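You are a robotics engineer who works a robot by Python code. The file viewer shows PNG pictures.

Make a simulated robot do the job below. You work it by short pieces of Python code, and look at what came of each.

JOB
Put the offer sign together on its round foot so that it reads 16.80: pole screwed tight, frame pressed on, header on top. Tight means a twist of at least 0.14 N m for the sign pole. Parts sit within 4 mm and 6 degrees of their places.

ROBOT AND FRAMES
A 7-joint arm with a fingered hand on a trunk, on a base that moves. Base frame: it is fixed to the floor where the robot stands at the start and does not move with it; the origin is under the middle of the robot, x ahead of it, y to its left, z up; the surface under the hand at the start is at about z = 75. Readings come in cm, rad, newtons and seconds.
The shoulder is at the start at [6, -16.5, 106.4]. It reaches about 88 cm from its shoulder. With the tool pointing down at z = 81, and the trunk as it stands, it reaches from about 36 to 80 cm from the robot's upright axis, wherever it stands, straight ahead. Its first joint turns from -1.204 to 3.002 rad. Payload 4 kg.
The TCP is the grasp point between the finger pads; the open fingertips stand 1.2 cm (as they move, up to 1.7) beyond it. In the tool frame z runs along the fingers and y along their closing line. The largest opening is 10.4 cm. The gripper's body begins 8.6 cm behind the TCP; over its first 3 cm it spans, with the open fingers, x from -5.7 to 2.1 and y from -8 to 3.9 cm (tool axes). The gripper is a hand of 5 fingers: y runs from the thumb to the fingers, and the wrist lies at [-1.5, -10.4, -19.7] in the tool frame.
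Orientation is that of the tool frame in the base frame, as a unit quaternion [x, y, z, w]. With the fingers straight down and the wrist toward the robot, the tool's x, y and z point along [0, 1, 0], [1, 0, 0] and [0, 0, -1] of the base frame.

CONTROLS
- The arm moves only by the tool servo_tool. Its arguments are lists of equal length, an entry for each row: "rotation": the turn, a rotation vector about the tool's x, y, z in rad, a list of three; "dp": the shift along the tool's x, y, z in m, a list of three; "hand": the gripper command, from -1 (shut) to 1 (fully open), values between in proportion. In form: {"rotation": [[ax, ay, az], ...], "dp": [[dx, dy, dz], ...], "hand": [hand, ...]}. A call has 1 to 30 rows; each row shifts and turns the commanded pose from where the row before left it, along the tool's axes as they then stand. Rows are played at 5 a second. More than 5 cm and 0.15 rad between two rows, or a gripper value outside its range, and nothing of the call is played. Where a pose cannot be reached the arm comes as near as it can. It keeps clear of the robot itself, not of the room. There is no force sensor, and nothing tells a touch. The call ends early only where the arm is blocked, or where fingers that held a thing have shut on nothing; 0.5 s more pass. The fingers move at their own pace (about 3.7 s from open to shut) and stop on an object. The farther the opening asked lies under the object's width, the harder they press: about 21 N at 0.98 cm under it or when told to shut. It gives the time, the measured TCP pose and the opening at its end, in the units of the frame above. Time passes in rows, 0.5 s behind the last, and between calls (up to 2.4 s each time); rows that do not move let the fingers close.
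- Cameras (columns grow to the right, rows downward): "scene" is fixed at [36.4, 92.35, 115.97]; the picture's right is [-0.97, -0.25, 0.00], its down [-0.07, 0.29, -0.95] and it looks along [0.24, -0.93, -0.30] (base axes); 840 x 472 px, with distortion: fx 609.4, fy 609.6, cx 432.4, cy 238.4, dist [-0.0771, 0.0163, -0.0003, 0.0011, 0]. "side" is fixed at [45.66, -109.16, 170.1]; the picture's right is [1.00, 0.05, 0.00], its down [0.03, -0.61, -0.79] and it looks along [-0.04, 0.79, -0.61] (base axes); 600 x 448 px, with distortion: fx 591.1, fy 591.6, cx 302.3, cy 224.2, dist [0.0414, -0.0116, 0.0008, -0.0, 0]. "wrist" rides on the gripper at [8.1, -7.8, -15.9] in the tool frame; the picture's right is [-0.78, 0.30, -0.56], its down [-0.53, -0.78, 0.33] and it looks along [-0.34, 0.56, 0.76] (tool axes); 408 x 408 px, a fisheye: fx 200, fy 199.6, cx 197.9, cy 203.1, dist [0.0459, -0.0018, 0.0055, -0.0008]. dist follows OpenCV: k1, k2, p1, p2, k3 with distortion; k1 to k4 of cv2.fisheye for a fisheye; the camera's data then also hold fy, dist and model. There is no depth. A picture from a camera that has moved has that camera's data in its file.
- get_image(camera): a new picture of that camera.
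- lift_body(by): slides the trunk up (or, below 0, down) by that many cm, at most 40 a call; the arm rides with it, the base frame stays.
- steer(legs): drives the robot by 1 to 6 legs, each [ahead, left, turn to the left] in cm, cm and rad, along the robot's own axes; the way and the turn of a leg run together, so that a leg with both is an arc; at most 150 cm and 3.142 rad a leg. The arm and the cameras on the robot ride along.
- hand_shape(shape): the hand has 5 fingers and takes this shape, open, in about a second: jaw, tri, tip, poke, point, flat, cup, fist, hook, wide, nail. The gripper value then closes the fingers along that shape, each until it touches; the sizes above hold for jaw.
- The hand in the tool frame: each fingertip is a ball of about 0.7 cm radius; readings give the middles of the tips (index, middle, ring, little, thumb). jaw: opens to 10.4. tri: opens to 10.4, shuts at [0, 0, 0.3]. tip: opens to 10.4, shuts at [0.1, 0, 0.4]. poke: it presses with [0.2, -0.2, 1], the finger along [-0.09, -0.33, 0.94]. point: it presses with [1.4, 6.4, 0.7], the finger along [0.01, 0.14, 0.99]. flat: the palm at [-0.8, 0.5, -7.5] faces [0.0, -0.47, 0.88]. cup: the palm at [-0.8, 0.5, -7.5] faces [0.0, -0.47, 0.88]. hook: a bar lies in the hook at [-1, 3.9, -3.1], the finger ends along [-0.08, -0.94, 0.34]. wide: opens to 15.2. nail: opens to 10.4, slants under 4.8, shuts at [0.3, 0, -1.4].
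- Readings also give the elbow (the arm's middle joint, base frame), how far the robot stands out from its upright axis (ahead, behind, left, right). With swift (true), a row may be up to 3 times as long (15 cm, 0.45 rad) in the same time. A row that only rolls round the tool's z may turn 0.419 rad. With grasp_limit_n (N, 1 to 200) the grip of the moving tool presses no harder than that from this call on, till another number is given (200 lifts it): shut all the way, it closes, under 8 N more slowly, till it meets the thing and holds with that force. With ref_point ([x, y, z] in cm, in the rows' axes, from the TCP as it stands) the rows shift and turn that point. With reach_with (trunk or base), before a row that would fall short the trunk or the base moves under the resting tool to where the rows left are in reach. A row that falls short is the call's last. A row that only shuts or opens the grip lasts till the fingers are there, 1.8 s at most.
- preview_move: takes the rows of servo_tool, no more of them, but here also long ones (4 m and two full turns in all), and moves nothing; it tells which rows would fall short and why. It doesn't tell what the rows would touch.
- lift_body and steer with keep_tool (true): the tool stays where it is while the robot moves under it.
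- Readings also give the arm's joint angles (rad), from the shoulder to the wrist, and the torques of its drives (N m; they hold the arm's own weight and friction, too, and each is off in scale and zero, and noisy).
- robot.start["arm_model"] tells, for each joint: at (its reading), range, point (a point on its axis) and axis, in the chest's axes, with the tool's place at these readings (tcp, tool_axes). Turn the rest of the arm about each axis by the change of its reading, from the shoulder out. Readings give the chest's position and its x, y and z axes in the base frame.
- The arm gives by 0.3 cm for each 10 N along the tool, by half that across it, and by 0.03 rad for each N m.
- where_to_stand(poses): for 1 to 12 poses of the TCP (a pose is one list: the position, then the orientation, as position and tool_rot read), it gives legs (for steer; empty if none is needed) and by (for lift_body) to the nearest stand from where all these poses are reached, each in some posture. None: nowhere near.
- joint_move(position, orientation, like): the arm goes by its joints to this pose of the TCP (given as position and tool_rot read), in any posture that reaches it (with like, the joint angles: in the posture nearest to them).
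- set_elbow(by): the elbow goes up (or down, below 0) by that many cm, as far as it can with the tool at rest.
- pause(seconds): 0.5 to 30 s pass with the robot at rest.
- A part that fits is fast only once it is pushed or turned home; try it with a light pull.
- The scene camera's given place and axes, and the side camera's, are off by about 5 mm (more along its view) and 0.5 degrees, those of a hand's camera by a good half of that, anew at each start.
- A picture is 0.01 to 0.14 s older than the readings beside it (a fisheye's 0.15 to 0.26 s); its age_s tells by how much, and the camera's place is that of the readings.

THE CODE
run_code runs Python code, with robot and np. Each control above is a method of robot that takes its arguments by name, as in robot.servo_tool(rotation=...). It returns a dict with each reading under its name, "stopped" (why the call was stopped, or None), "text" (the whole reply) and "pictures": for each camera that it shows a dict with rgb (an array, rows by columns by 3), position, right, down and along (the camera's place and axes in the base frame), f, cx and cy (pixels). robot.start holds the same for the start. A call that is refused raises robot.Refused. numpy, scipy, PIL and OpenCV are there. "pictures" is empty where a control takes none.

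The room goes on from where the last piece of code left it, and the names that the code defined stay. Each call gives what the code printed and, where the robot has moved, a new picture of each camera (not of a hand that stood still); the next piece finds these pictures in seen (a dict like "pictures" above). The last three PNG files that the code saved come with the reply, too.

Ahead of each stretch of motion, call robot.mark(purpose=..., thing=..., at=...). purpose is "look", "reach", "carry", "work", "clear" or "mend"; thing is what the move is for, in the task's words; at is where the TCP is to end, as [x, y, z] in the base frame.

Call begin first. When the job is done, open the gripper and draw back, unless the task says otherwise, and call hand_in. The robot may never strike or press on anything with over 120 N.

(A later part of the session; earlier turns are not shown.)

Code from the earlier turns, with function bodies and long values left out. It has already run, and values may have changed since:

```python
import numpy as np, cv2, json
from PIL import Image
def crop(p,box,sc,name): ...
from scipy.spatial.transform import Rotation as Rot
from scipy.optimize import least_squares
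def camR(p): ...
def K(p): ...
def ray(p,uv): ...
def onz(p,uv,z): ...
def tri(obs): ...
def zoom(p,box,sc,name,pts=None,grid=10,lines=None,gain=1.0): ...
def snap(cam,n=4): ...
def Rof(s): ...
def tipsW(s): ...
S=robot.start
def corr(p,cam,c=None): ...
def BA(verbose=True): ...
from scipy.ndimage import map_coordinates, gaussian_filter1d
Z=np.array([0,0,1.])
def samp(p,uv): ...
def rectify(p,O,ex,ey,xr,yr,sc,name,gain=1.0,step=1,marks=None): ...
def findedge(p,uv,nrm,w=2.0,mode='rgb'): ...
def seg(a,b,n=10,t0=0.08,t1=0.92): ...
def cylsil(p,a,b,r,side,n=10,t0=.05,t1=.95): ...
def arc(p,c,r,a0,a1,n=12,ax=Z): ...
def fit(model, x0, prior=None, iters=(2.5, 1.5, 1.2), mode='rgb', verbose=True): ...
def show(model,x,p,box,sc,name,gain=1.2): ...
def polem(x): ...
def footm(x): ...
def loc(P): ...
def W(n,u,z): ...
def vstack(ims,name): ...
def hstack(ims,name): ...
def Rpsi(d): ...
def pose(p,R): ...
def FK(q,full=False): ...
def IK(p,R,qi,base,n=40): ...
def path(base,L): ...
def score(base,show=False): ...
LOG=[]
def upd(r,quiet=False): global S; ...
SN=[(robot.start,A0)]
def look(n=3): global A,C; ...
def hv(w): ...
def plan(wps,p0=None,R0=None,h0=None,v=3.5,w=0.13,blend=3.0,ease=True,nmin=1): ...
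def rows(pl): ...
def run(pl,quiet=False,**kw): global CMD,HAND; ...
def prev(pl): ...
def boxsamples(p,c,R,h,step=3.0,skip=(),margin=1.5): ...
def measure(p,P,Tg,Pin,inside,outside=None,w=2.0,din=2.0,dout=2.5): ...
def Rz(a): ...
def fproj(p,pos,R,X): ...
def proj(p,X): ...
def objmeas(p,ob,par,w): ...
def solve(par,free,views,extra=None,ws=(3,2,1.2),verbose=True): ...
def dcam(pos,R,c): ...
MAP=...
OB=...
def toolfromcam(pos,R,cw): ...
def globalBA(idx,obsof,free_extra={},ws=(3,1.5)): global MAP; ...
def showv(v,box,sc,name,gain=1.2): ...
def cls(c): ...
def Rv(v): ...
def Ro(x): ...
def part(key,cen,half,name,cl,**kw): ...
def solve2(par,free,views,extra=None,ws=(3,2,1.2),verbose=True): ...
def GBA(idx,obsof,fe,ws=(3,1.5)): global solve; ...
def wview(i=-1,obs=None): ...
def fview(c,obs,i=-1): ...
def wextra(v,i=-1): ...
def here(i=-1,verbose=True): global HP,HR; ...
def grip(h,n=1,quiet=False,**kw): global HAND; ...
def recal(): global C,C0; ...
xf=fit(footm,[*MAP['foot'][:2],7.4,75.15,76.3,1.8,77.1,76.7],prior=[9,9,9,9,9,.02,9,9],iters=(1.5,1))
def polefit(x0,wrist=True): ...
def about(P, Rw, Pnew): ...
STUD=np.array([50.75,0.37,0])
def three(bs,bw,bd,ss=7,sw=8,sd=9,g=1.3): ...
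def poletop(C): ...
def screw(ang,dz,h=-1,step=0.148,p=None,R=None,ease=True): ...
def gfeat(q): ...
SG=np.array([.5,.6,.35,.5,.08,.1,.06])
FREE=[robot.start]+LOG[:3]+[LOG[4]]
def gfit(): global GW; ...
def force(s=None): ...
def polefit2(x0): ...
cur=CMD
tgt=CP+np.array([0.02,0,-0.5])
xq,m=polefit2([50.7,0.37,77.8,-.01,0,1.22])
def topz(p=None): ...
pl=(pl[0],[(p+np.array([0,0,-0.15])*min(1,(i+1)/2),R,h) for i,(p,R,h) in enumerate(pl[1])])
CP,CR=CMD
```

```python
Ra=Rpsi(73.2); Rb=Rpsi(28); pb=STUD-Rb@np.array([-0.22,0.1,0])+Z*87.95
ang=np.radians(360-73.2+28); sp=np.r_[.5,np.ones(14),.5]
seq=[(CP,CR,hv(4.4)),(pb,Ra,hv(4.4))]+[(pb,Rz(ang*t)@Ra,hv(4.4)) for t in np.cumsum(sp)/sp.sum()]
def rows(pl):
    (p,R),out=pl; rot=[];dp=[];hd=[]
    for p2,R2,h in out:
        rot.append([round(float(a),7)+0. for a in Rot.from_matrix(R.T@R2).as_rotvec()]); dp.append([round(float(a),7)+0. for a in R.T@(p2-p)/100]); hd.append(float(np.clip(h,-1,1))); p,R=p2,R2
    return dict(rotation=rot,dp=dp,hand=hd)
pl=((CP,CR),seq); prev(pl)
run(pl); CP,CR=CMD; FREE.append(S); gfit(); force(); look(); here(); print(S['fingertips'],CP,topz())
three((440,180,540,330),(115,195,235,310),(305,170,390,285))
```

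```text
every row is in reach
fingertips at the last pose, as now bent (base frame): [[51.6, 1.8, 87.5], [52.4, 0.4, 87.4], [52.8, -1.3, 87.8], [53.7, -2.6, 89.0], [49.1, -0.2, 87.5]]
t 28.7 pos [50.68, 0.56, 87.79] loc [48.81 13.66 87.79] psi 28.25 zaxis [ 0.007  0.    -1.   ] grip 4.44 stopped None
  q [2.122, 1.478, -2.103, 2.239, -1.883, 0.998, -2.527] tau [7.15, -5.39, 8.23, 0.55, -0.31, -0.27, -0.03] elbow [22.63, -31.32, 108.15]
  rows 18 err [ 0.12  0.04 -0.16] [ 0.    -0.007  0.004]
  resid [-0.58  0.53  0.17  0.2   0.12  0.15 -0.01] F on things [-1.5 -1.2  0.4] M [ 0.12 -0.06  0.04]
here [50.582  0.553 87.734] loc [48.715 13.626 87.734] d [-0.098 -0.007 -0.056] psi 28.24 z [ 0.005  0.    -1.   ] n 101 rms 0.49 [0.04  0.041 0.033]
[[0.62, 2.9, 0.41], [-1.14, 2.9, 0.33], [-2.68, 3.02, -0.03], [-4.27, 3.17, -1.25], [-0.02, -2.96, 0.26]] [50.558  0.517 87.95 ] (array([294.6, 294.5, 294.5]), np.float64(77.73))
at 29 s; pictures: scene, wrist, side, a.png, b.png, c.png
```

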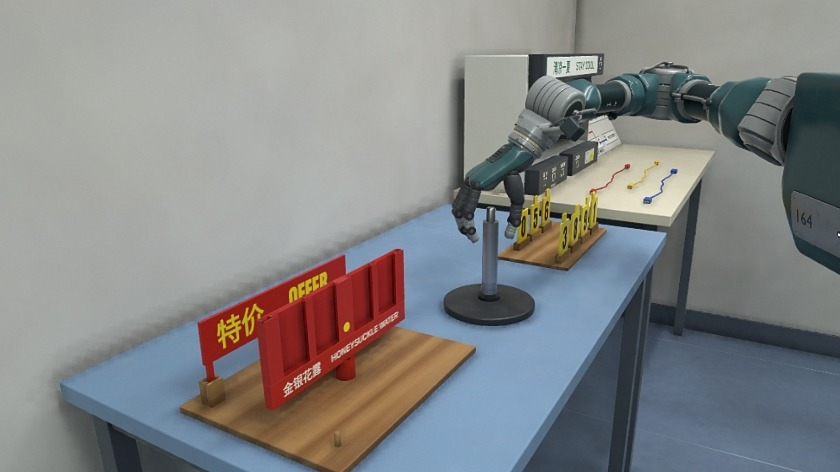

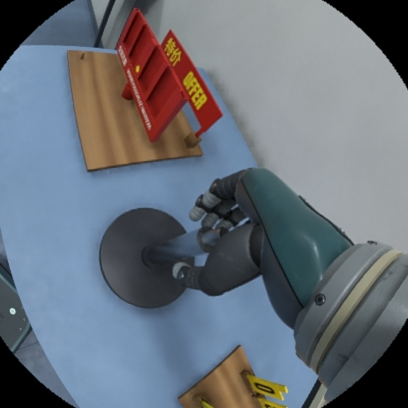

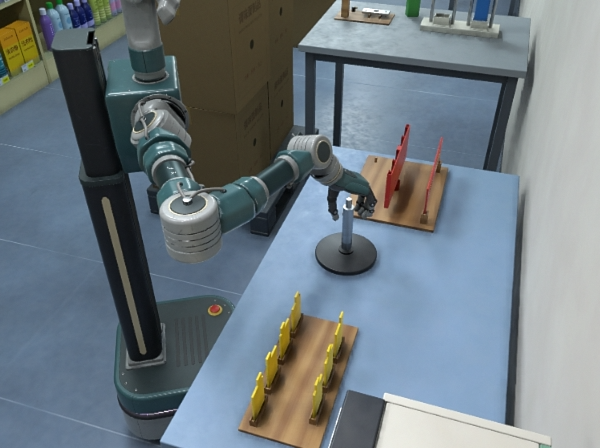

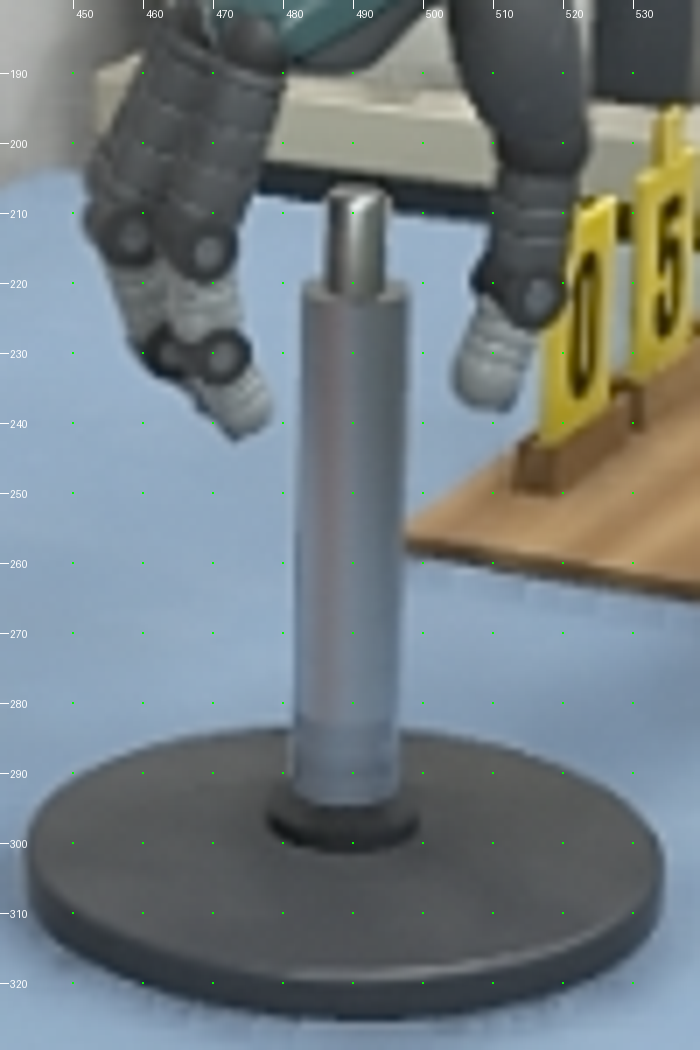

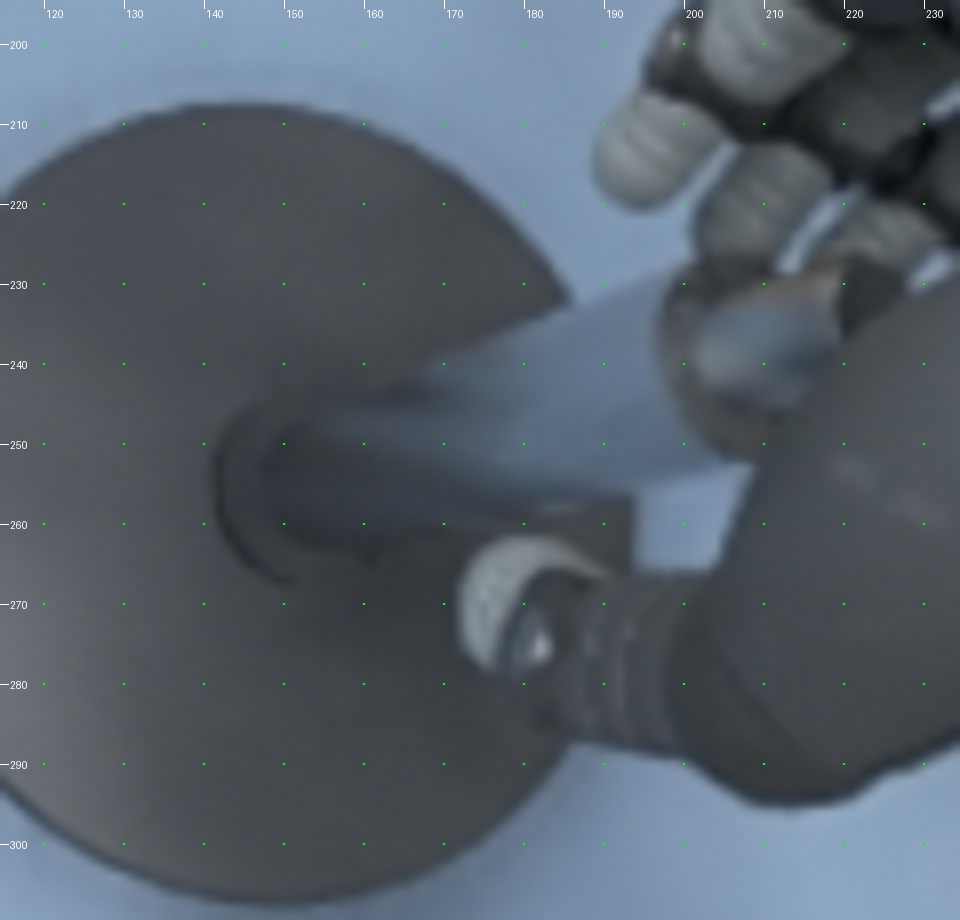

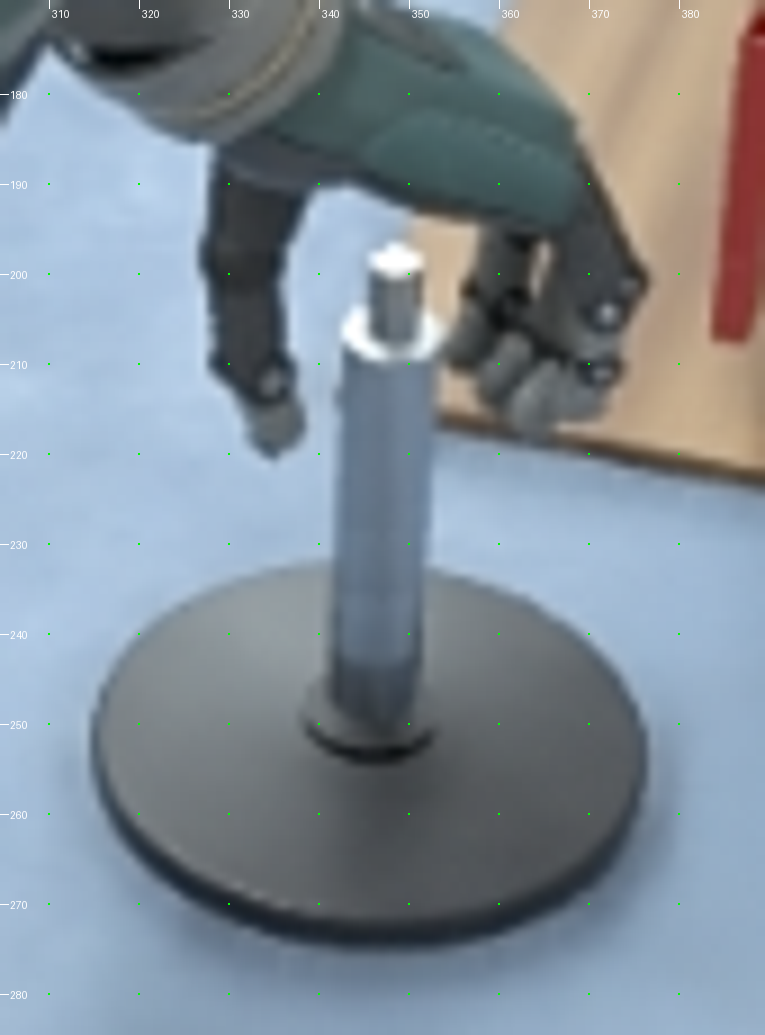

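```python
print('top',tri([(C['scene'],(490.6,207.2)),(C['side'],(348.6,198.4))]))
def prof(i):
    a=SN[i][1]['scene']['rgb']@[.3,.59,.11]
    print(i,a[203:210,489:493].mean(1).round(0),a[217:225,483:486].mean(1).round(0),a[280:286,487:492].mean(1).round(0),a[291:300,487:492].mean(1).round(0))
for i in(-3,-2,-1): prof(i)
grip(-1,1); force()
pl=screw(-4.25,-0.1,p=CP,R=CR); prev(pl)
run(pl); CP,CR=CMD; force(); look(); here(); print(S['fingertips'],CP,topz()); prof(-1)
three((440,180,540,330),(115,195,235,310),(305,170,390,285))
```

```text
top (array([50.76,  0.45, 91.96]), array([ 0.1,  0. ,  0.1, -0. ]))
-3 [118.  61.  15.  79. 108. 166. 131.] [149. 146. 114.  82.  75.  55.  46.  49.] [99. 99. 98. 91. 88. 87.] [83. 80. 79. 75. 27. 34. 34. 32. 27.]
-2 [59. 58. 59. 64. 62. 63. 60.] [33. 38. 44. 73. 90. 70. 60. 61.] [101. 101. 101.  96.  90.  90.] [82. 82. 81. 82. 36. 33. 36. 36. 29.]
-1 [132.  68.  16.  65. 115. 153. 166.] [157. 157. 143. 110. 104.  89.  71.  72.] [100. 101. 101.  95.  89.  89.] [81. 82. 80. 81. 36. 33. 34. 32. 26.]
t 30.4 pos [50.62, 0.54, 87.83] loc [48.76 13.62 87.83] psi 27.99 zaxis [ 0.005  0.004 -1.   ] grip 1.58 stopped None
  q [2.121, 1.48, -2.103, 2.239, -1.885, 0.998, -2.524] tau [6.58, -5.47, 7.97, -0.27, -0.47, -0.23, -0.11] elbow [22.63, -31.32, 108.15]
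  tips [[0.64, 1.39, 0.39], [-1.13, 1.55, 0.37], [-2.63, 0.92, -0.04], [-4.29, 1.11, -1.24], [0.05, -1.63, 0.26]]
  resid [-1.13  0.46 -0.09 -0.63 -0.03  0.18 -0.08] F on things [ 0.9 -1.4 -1.1] M [0.15 0.15 0.17]
every row is in reach
fingertips at the last pose, as now bent (base frame): [[49.2, 0.6, 87.4], [50.1, 2.1, 87.4], [51.6, 3.0, 87.8], [52.3, 4.4, 89.0], [52.0, -0.7, 87.5]]
t 36.8 pos [50.5, -0.22, 87.59] loc [48.84 12.86 87.59] psi 144.41 zaxis [-0.009 -0.009 -1.   ] grip 1.45 stopped None
  q [1.979, 1.033, -2.117, 1.539, -0.742, 1.595, 1.257] tau [13.45, -6.72, 9.94, 0.23, 1.92, -0.73, -0.28] elbow [34.05, -22.8, 112.7]
  rows 30 err [-0.2  -0.35 -0.26] [-0.009  0.009 -0.001]
  resid [-0.29 -2.71  1.62  0.9   1.02 -0.95 -0.14] F on things [ 1.2  7.7 -0.4] M [-0.24  0.2   0.15]
here [50.528  0.055 87.654] loc [48.792 13.131 87.654] d [0.028 0.275 0.064] psi 144.47 z [-0.011 -0.007 -1.   ] n 39 rms 0.43 [0.049 0.046 0.059]
[[0.65, 1.35, 0.44], [-1.13, 1.55, 0.37], [-2.66, 0.8, 0.02], [-4.29, 1.11, -1.24], [0.05, -1.67, 0.28]] [50.704  0.133 87.85 ] (array([295.4, 295.3, 295.3]), np.float64(77.59))
-1 [43. 42. 40. 38. 36. 48. 37.] [43. 92. 91. 91. 88. 82. 96. 72.] [101. 101. 100.  98.  89.  86.] [81. 81. 78. 77. 62. 30. 31. 31. 27.]
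at 37 s; pictures: scene, wrist, side, a.png, b.png, c.png
```

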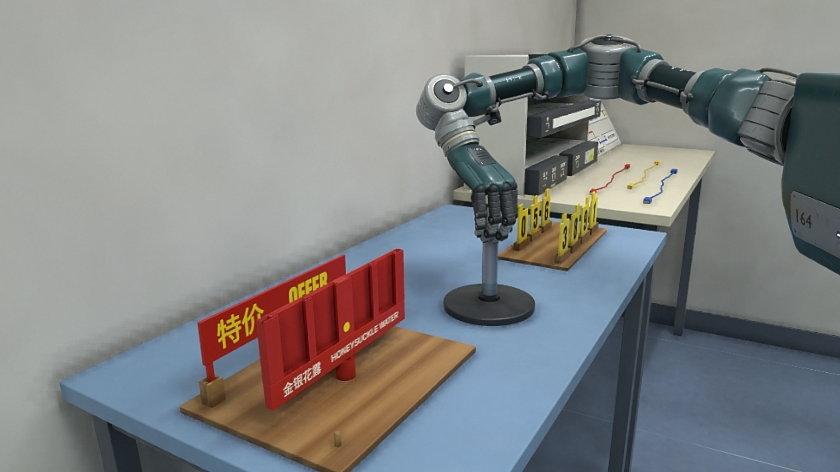

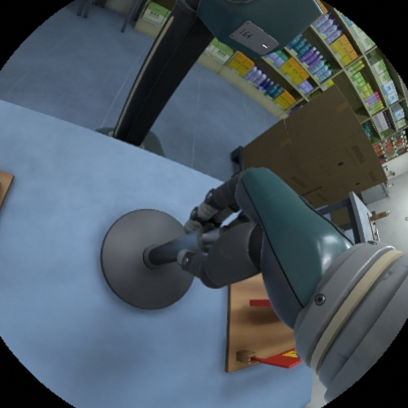

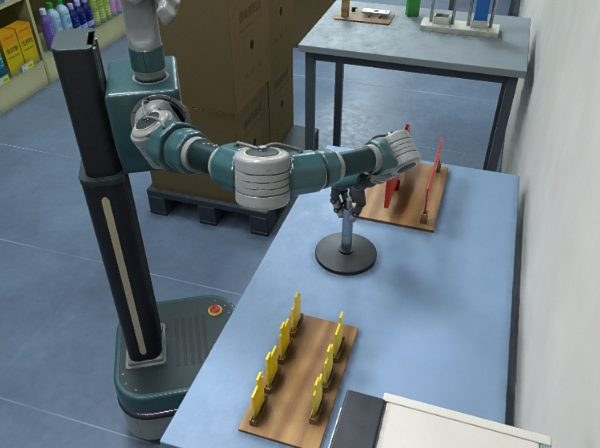

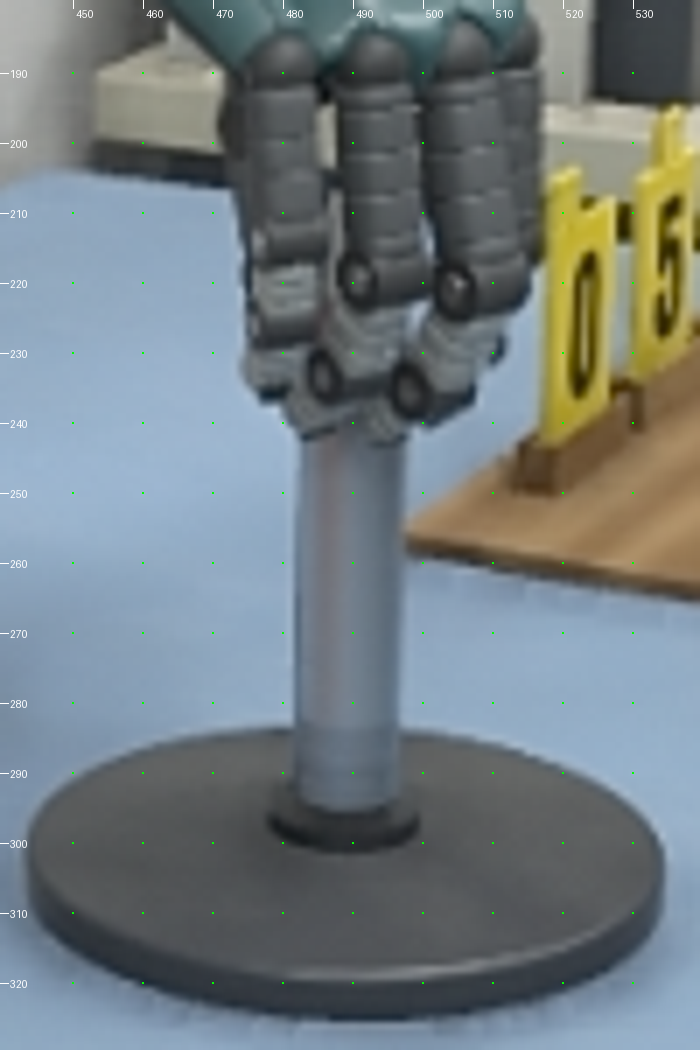

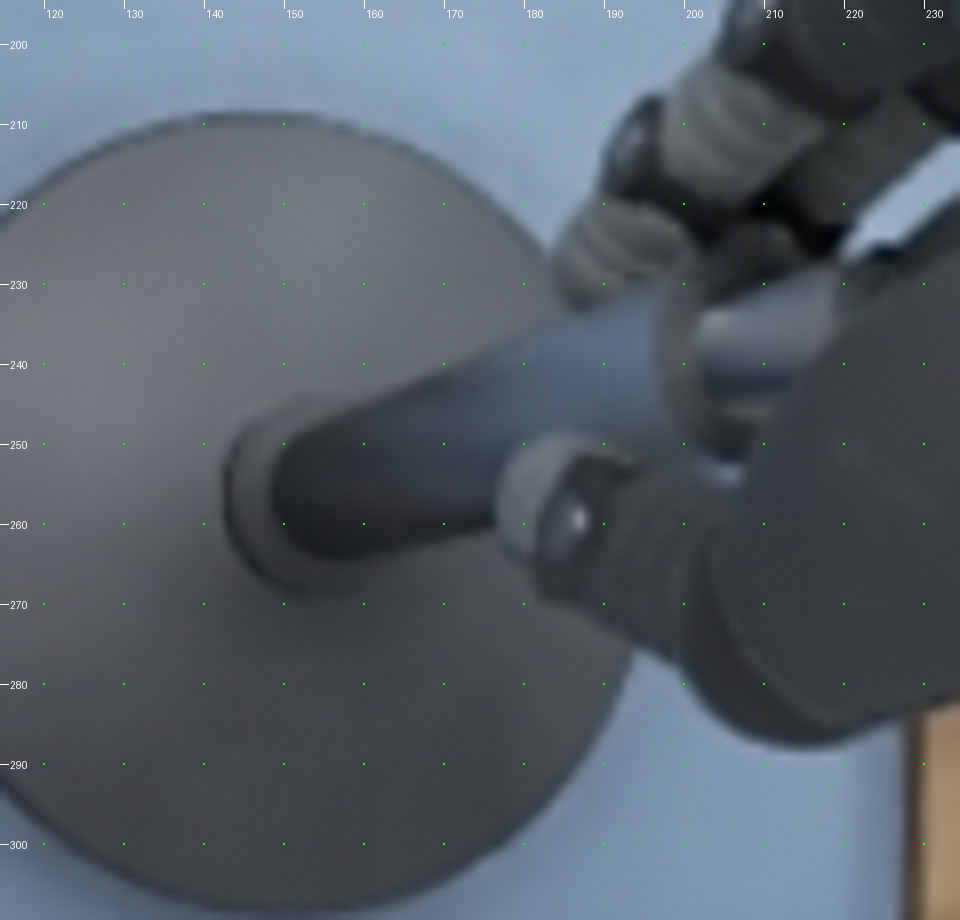

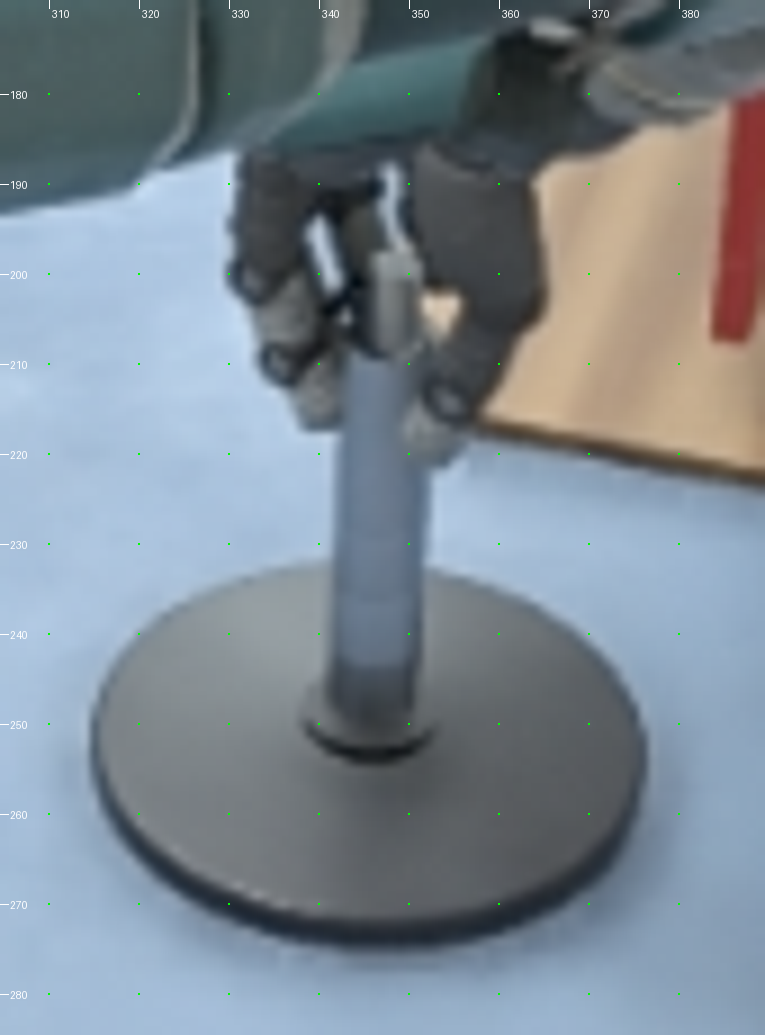

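```python
def footfit(i=-1,verbose=False):
    vs=[fview(c,[OB['foot']],i) for c in('scene','side')]
    q=solve(MAP,dict(foot=[9,9,0,0]),vs,None,(2.5,1.2),verbose); return q['foot'][:2]
for i in range(len(SN)): print(i,footfit(i))
```

```text
0 [50.758  0.322]
1 [50.754  0.329]
2 [50.749  0.332]
3 [50.751  0.333]
4 [50.754  0.327]
5 [50.754  0.328]
6 [50.758  0.323]
7 [50.756  0.323]
8 [50.757  0.32 ]
9 [50.754  0.328]
10 [50.729  0.338]
at 37 s; pictures: none, as the robot has not moved
```

```python
def stroke(ang,dz,off=(-0.27,0.0)):
    global CP,CR
    pl=screw(ang,dz,p=CP,R=CR); out=[]
    for i,(p,R,h) in enumerate(pl[1]):
        pi=STUD-R@np.array([off[0],off[1],0]); pi[2]=p[2]; t=min(1,(i+1)/4); out.append((p*(1-t)+pi*t,R,h))
    run((pl[0],out)); CP,CR=CMD; return force()
def back(ang,z,off=(-0.27,0.0)):
    global CP,CR
    Rb=Rz(ang)@CR; pb=STUD-Rb@np.array([off[0],off[1],0])+Z*z; sp=np.r_[.5,np.ones(int(np.ceil(ang/.4))-1),.5]
    run(((CP,CR),[(CP,CR,hv(4.4)),(pb,CR,hv(4.4))]+[(pb,Rz(ang*t)@CR,hv(4.4)) for t in np.cumsum(sp)/sp.sum()])); CP,CR=CMD
    FREE.append(S); gfit(); force()
STUD=np.array([50.73,0.33,0])
stroke(-1.3,-0.03)
back(5.55,87.85); look(); here(); prof(9); prof(-1); print(topz(),footfit())
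hstack([Image.fromarray(SN[i][1]['scene']['rgb'][195:310,470:510].astype(np.uint8)).resize((360,1035),Image.BICUBIC) for i in(9,-1)],'a.png')
```

```text
t 39.1 pos [50.24, 0.51, 87.7] loc [48.4 13.5 87.7] psi 69.97 zaxis [-0.009 -0.004 -1.   ] grip 1.41 stopped None
  q [2.145, 1.429, -2.154, 1.988, -1.196, 0.962, 2.602] tau [9.44, -6.61, 9.63, 0.2, 0.27, -1.19, -0.02] elbow [23.95, -30.18, 109.34]
  rows 10 err [-0.24  0.09 -0.12] [-0.004  0.009 -0.001]
  resid [ 0.39 -0.18  0.81 -0.02 -0.03 -0.49  0.02] F on things [1.1 1.3 0.7] M [-0.03 -0.11 -0.1 ]
t 44.0 pos [50.62, 0.63, 87.82] loc [48.73 13.71 87.82] psi 28.15 zaxis [ 0.007  0.    -1.   ] grip 4.3 stopped None
  q [2.15, 1.477, -2.133, 2.244, -1.892, 0.997, -2.517] tau [6.53, -6.0, 8.17, 0.57, -0.35, -0.45, -0.05] elbow [22.56, -31.11, 108.02]
  rows 17 err [ 0.02  0.06 -0.03] [ 0.    -0.007  0.003]
  resid [-0.88  0.23  0.14  0.21  0.03 -0.03 -0.05] F on things [-0.4 -0.1 -0.6] M [ 0.07 -0.1   0.06]
here [50.452  0.593 87.757] loc [48.579 13.631 87.757] d [-0.168 -0.037 -0.063] psi 28.05 z [ 0.006  0.002 -1.   ] n 88 rms 0.45 [0.039 0.042 0.034]
9 [132.  68.  16.  65. 115. 153. 166.] [157. 157. 143. 110. 104.  89.  71.  72.] [100. 101. 101.  95.  89.  89.] [81. 82. 80. 81. 36. 33. 34. 32. 26.]
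-1 [132.  69.  18.  20.  98. 124. 150.] [157. 156. 155. 133. 106. 102.  82.  73.] [100. 100. 100.  98.  90.  86.] [74. 78. 77. 76. 67. 30. 31. 30. 27.]
(array([295.4, 295.4, 295.5]), np.float64(77.56)) [50.731  0.339]
at 44 s; pictures: scene, wrist, side, a.png
```

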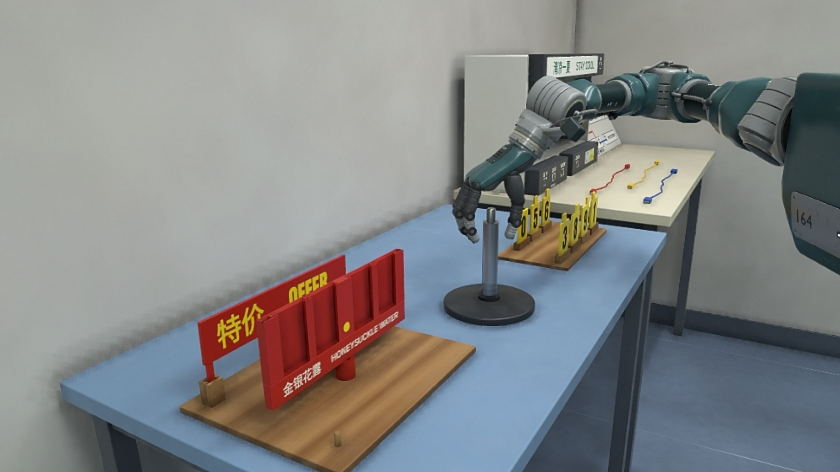

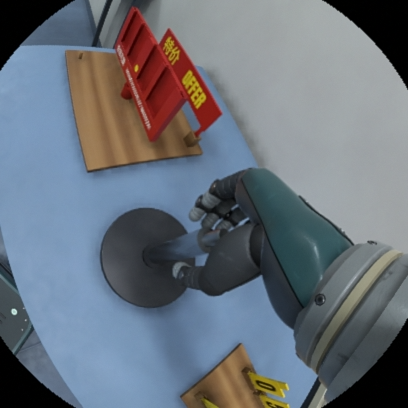

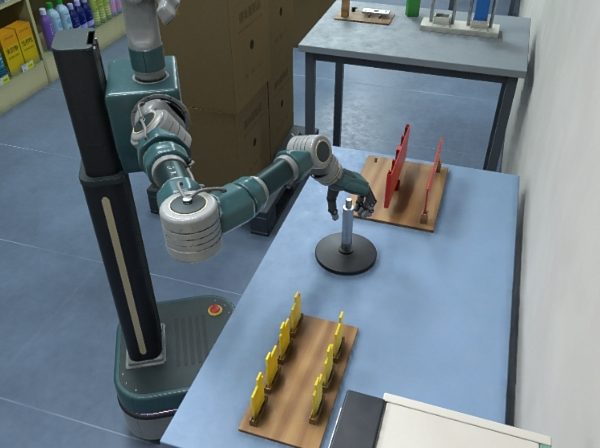

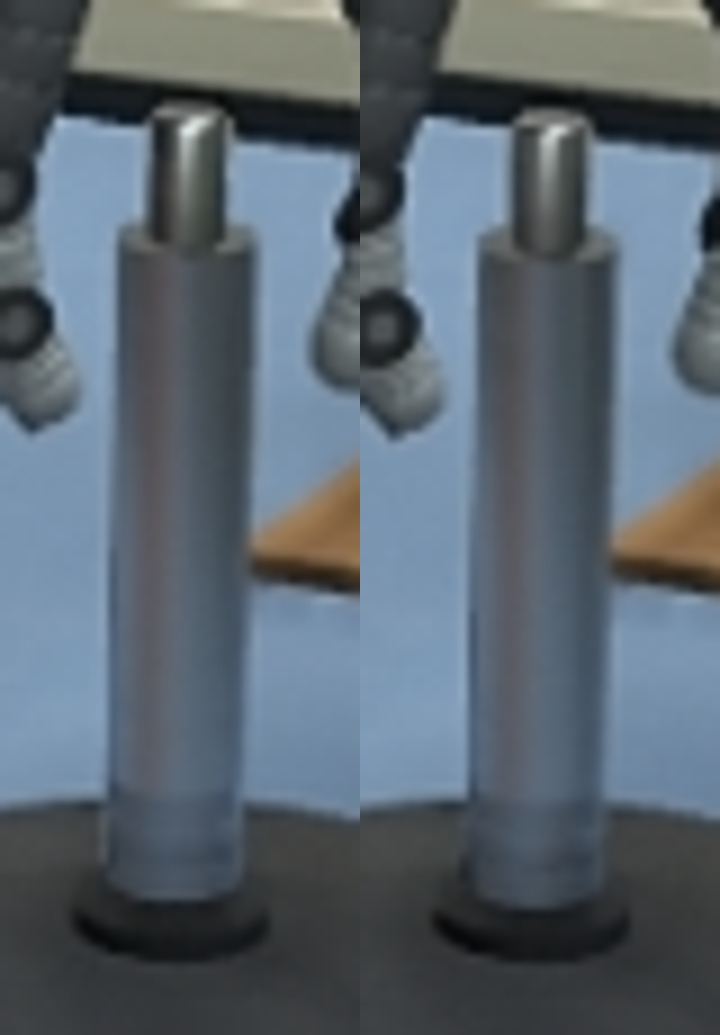

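```python
def sweep(ang,off=(-0.27,0.0),n=30):
    global CP,CR
    sp=np.ones(n); sp[0]=sp[-1]=.5; sp=sp/sp.sum()*ang
    r=robot.servo_tool(rotation=[[0,0,float(a)] for a in sp],dp=[[0,0,0]]*n,hand=[-1]*n,ref_point=[off[0],off[1],0]); upd(r)
    if r['stopped']: print(r['text'])
    o=np.array([off[0],off[1],0]); c=CP+CR@o; CR=CR@Rz(ang); CP=c-CR@o; print('  err',(np.array(r['position'])-CP).round(2),Rot.from_matrix(Rof(r)@CR.T).as_rotvec().round(4),r['fingertips']); return force()
grip(-1,1); force()
sweep(5.55); look(); prof(-1); print(topz(),footfit())
```

```text
t 45.8 pos [50.57, 0.65, 87.78] loc [48.68 13.72 87.78] psi 27.84 zaxis [ 0.005  0.004 -1.   ] grip 1.68 stopped None
  q [2.15, 1.478, -2.135, 2.244, -1.892, 0.997, -2.51] tau [6.82, -6.67, 8.61, -0.52, -0.7, -0.59, -0.02] elbow [22.56, -31.11, 108.02]
  tips [[0.69, 1.37, 0.38], [-1.18, 1.74, 0.47], [-2.71, 1.01, 0.16], [-4.29, 1.17, -1.15], [0.11, -1.61, 0.25]]
  resid [-0.61 -0.41  0.56 -0.89 -0.26 -0.18  0.02] F on things [ 3.1  0.9 -0.6] M [-0.08  0.2   0.01]
t 52.2 pos [50.13, 0.36, 87.55] loc [48.33 13.32 87.55] psi 69.97 zaxis [-0.013 -0.002 -1.   ] grip 1.46 stopped None
  q [2.136, 1.433, -2.149, 1.99, -1.194, 0.96, 2.601] tau [9.86, -7.1, 10.26, -0.01, 0.21, -1.79, -0.08] elbow [24.27, -30.87, 108.84]
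  err [-0.35 -0.06 -0.3 ] [-0.002  0.013 -0.001] [[0.55, 1.09, 0.31], [-1.05, 1.55, 0.42], [-2.71, 1.01, 0.16], [-4.29, 1.17, -1.15], [-0.03, -1.59, 0.32]]
  resid [ 1.1  -0.67  1.43 -0.28 -0.05 -1.09 -0.  ] F on things [3.2 3.  1.1] M [-0.02 -0.12 -0.1 ]
-1 [61. 59. 58. 57. 54. 77. 61.] [77. 64. 58. 59. 57. 73. 85. 63.] [98. 98. 98. 98. 92. 83.] [72. 76. 74. 71. 68. 47. 32. 33. 29.]
(array([295.6, 295.9, 296. ]), np.float64(77.49)) [50.652  0.286]
at 52 s; pictures: scene, wrist, side
```

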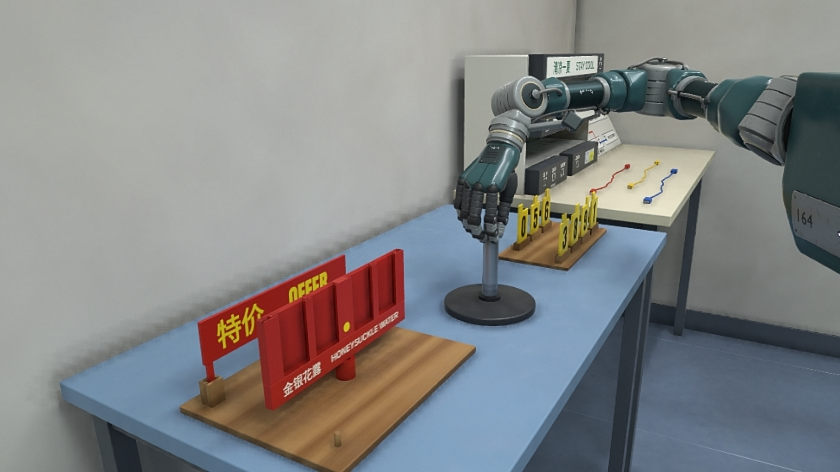

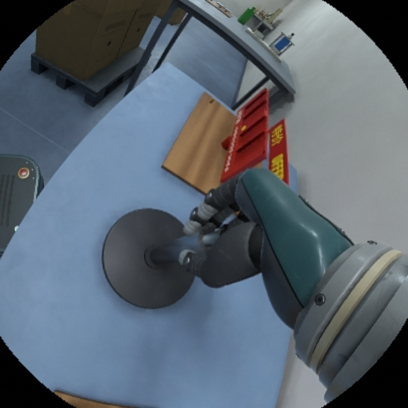

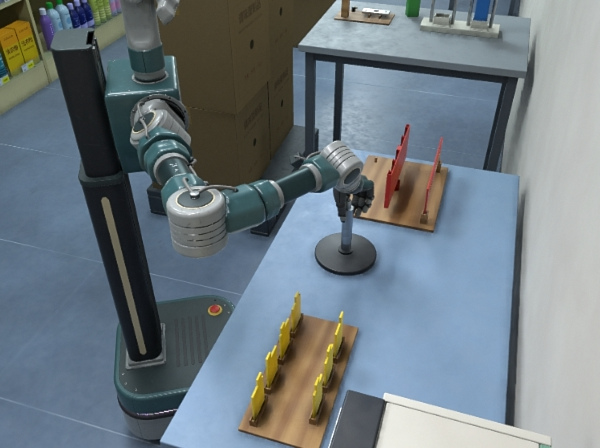

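```python
STUD=np.array([50.70,0.30,0])
back(5.55,87.7); look(); here(); 
for i in(9,11,-1): prof(i)
print(topz(),footfit())
def strip(idx): hstack([Image.fromarray((255*(SN[i][1]['scene']['rgb'][195:310,470:510]/255)**.7).astype(np.uint8)).resize((360,1035),Image.BICUBIC) for i in idx],'a.png')
strip((9,11,-1))
```

```text
t 57.1 pos [50.71, 0.63, 87.75] loc [48.82 13.73 87.75] psi 27.90 zaxis [-0.    -0.004 -1.   ] grip 4.46 stopped None
  q [2.149, 1.47, -2.135, 2.241, -1.888, 1.0, -2.512] tau [7.12, -5.76, 8.16, 0.14, -0.32, -0.44, -0.06] elbow [22.76, -31.23, 108.21]
  rows 17 err [0.14 0.09 0.05] [-0.004  0.    -0.002]
  resid [-0.37  0.4   0.05 -0.18  0.1   0.02 -0.04] F on things [-0.2 -1.   0.1] M [0.19 0.08 0.15]
here [50.655  0.665 87.705] loc [48.757 13.753 87.705] d [-0.055  0.035 -0.045] psi 27.89 z [ 0.001 -0.003 -1.   ] n 100 rms 0.50 [0.04  0.041 0.035]
9 [132.  68.  16.  65. 115. 153. 166.] [157. 157. 143. 110. 104.  89.  71.  72.] [100. 101. 101.  95.  89.  89.] [81. 82. 80. 81. 36. 33. 34. 32. 26.]
11 [132.  69.  18.  20.  98. 124. 150.] [157. 156. 155. 133. 106. 102.  82.  73.] [100. 100. 100.  98.  90.  86.] [74. 78. 77. 76. 67. 30. 31. 30. 27.]
-1 [131.  70.  25.  24.  27. 128. 124.] [153. 152. 147. 145. 122. 110. 103.  88.] [99. 98. 98. 98. 92. 83.] [72. 75. 73. 71. 68. 46. 30. 30. 26.]
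(array([295.7, 295.9, 296.1]), np.float64(77.47)) [50.643  0.3  ]
at 57 s; pictures: scene, wrist, side, a.png
```

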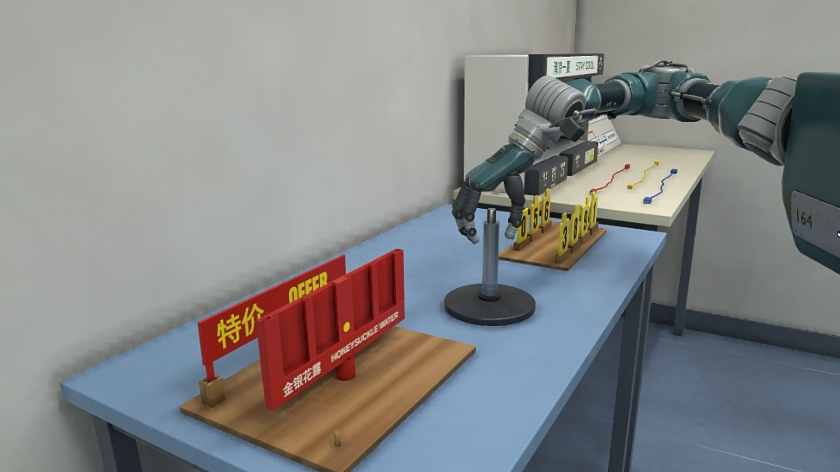

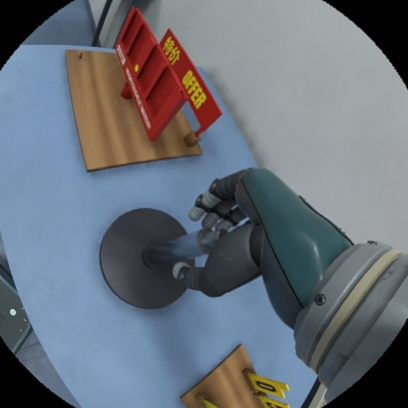

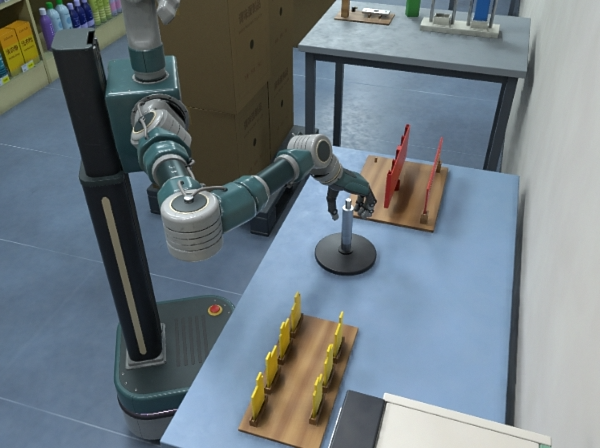

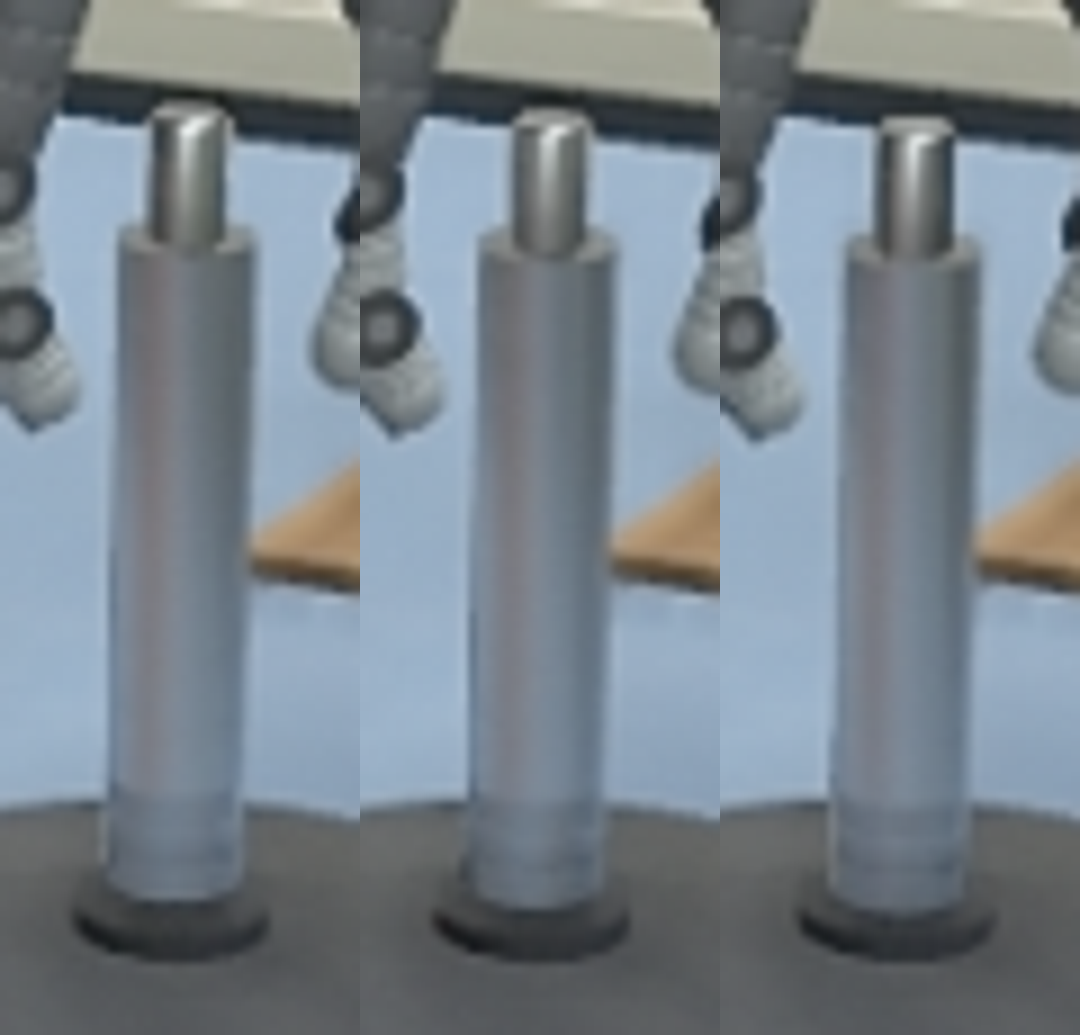

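```python
STUD=np.array([50.63,0.27,0])
pb=STUD-CR@np.array([-0.27,0,0])+Z*87.7
run(((CP,CR),[(pb,CR,hv(3.4)),(pb,CR,-1)])); CP,CR=CMD; force()
sweep(5.55); look(); prof(-1); print(topz(),footfit())
```

```text
t 59.6 pos [50.5, 0.75, 87.74] loc [48.59 13.79 87.74] psi 27.74 zaxis [-0.003 -0.001 -1.   ] grip 1.67 stopped None
  q [2.147, 1.475, -2.135, 2.246, -1.89, 1.002, -2.508] tau [7.01, -6.33, 8.37, -0.66, -0.71, -0.42, -0.11] elbow [23.09, -31.03, 108.22]
  rows 2 err [-0.    0.24  0.04] [-0.001  0.003 -0.005]
  resid [-0.44 -0.17  0.26 -1.   -0.26  0.05 -0.07] F on things [ 2.6 -0.3 -0.5] M [-0.06  0.24  0.09]
t 66.0 pos [50.03, 0.41, 87.58] loc [48.22 13.34 87.58] psi 69.85 zaxis [-0.011 -0.006 -1.   ] grip 1.43 stopped None
  q [2.157, 1.433, -2.169, 1.993, -1.197, 0.962, 2.606] tau [9.44, -6.96, 10.03, -0.53, -0.03, -1.72, -0.11] elbow [24.12, -30.64, 108.91]
  err [-0.35  0.05 -0.12] [-0.006  0.011 -0.003] [[0.67, 1.1, 0.41], [-1.08, 1.65, 0.41], [-2.66, 1.0, 0.07], [-4.14, 1.07, -1.18], [-0.12, -1.55, 0.27]]
  resid [ 0.82 -0.38  1.25 -0.76 -0.34 -1.04 -0.04] F on things [3.9 2.1 0.4] M [-0.03 -0.12 -0.12]
-1 [55. 57. 56. 55. 54. 52. 68.] [107.  98.  94.  91.  88.  87. 103.  88.] [98. 98. 97. 97. 97. 85.] [72. 66. 71. 69. 67. 58. 38. 34. 29.]
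(array([296.3, 296.4, 296.4]), np.float64(77.38)) [50.627  0.261]
at 66 s; pictures: scene, wrist, side
```

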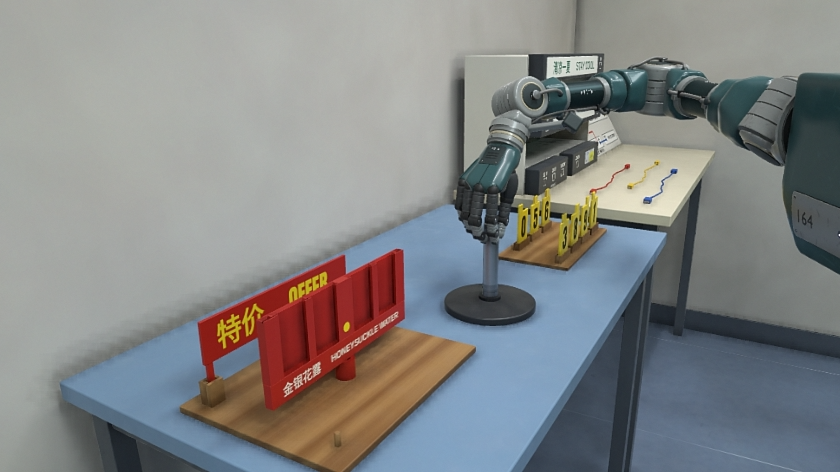

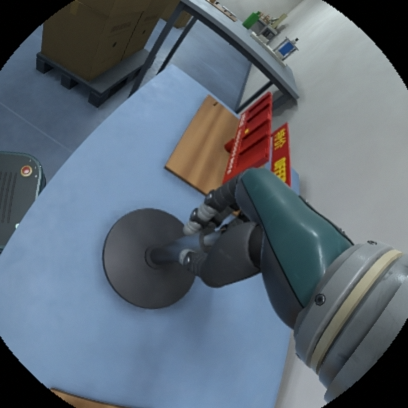

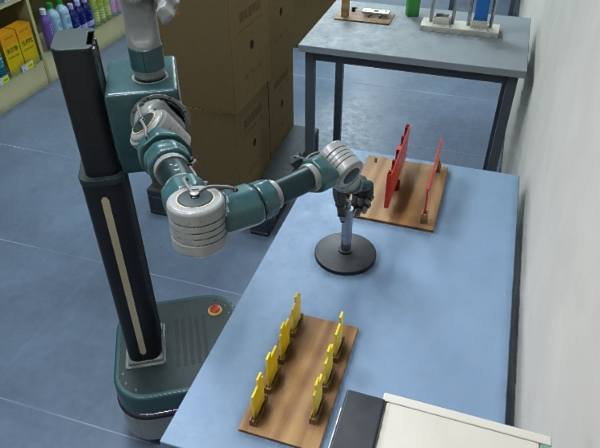

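```python
STUD=np.array([50.61,0.22,0])
back(5.55,87.6); look(); here(); 
for i in(9,11,13,-1): prof(i)
print(topz(),footfit())
def shiftv(i,j):
    a=SN[i][1]['scene'];b=SN[j][1]['scene']; uu,vv=np.meshgrid(np.arange(481,500.),np.arange(209,226.)); G=np.stack([uu,vv],-1)
    G2=np.stack(np.meshgrid(np.arange(487,495.),np.arange(205,211.)),-1); G=np.r_[G.reshape(-1,2),G2.reshape(-1,2)]
    r=least_squares(lambda x:(samp(a,G-x[:2]/2)*x[2]-samp(b,G+x[:2]/2)).ravel(),[0,.5,1],diff_step=None,loss='soft_l1',f_scale=5); return r.x
print([shiftv(i,j) for i,j in((9,11),(11,13),(13,len(SN)-1))])
strip((11,13,-1))
zoom(C['scene'],(472,280,508,306),30,'b.png',gain=1.8,lines=[proj(C['scene'],arc(C['scene'],np.r_[footfit()+[0,.05],77.27],r,-80,80,20)) for r in(1.2,1.8)])
```

```text
t 71.1 pos [50.61, 0.6, 87.61] loc [48.73 13.68 87.61] psi 27.64 zaxis [ 0.003  0.001 -1.   ] grip 4.48 stopped None
  q [2.138, 1.478, -2.126, 2.244, -1.894, 0.998, -2.51] tau [6.3, -5.67, 7.91, 0.44, -0.49, -0.45, -0.01] elbow [22.76, -31.41, 108.08]
  rows 17 err [0.13 0.14 0.01] [ 0.001 -0.003 -0.006]
  resid [-0.93  0.42 -0.14  0.08 -0.06 -0.02  0.02] F on things [ 0.1 -0.  -1.6] M [ 0.11 -0.19 -0.04]
here [50.559  0.536 87.532] loc [48.698 13.603 87.532] d [-0.051 -0.064 -0.078] psi 27.67 z [ 0.002  0.001 -1.   ] n 275 rms 0.36 [0.035 0.034 0.022]
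9 [132.  68.  16.  65. 115. 153. 166.] [157. 157. 143. 110. 104.  89.  71.  72.] [100. 101. 101.  95.  89.  89.] [81. 82. 80. 81. 36. 33. 34. 32. 26.]
11 [132.  69.  18.  20.  98. 124. 150.] [157. 156. 155. 133. 106. 102.  82.  73.] [100. 100. 100.  98.  90.  86.] [74. 78. 77. 76. 67. 30. 31. 30. 27.]
13 [131.  70.  25.  24.  27. 128. 124.] [153. 152. 147. 145. 122. 110. 103.  88.] [99. 98. 98. 98. 92. 83.] [72. 75. 73. 71. 68. 46. 30. 30. 26.]
-1 [131.  71.  25.  26.  23.  52. 120.] [153. 152. 151. 150. 149. 119. 111. 100.] [98. 97. 97. 97. 97. 85.] [72. 66. 71. 69. 67. 58. 35. 31. 26.]
(array([296.4, 296.4, 296.4]), np.float64(77.36)) [50.62   0.277]
[array([0.153, 0.561, 1.   ]), array([0.511, 0.621, 0.988]), array([0.214, 0.592, 1.005])]
at 71 s; pictures: scene, wrist, side, a.png, b.png
```

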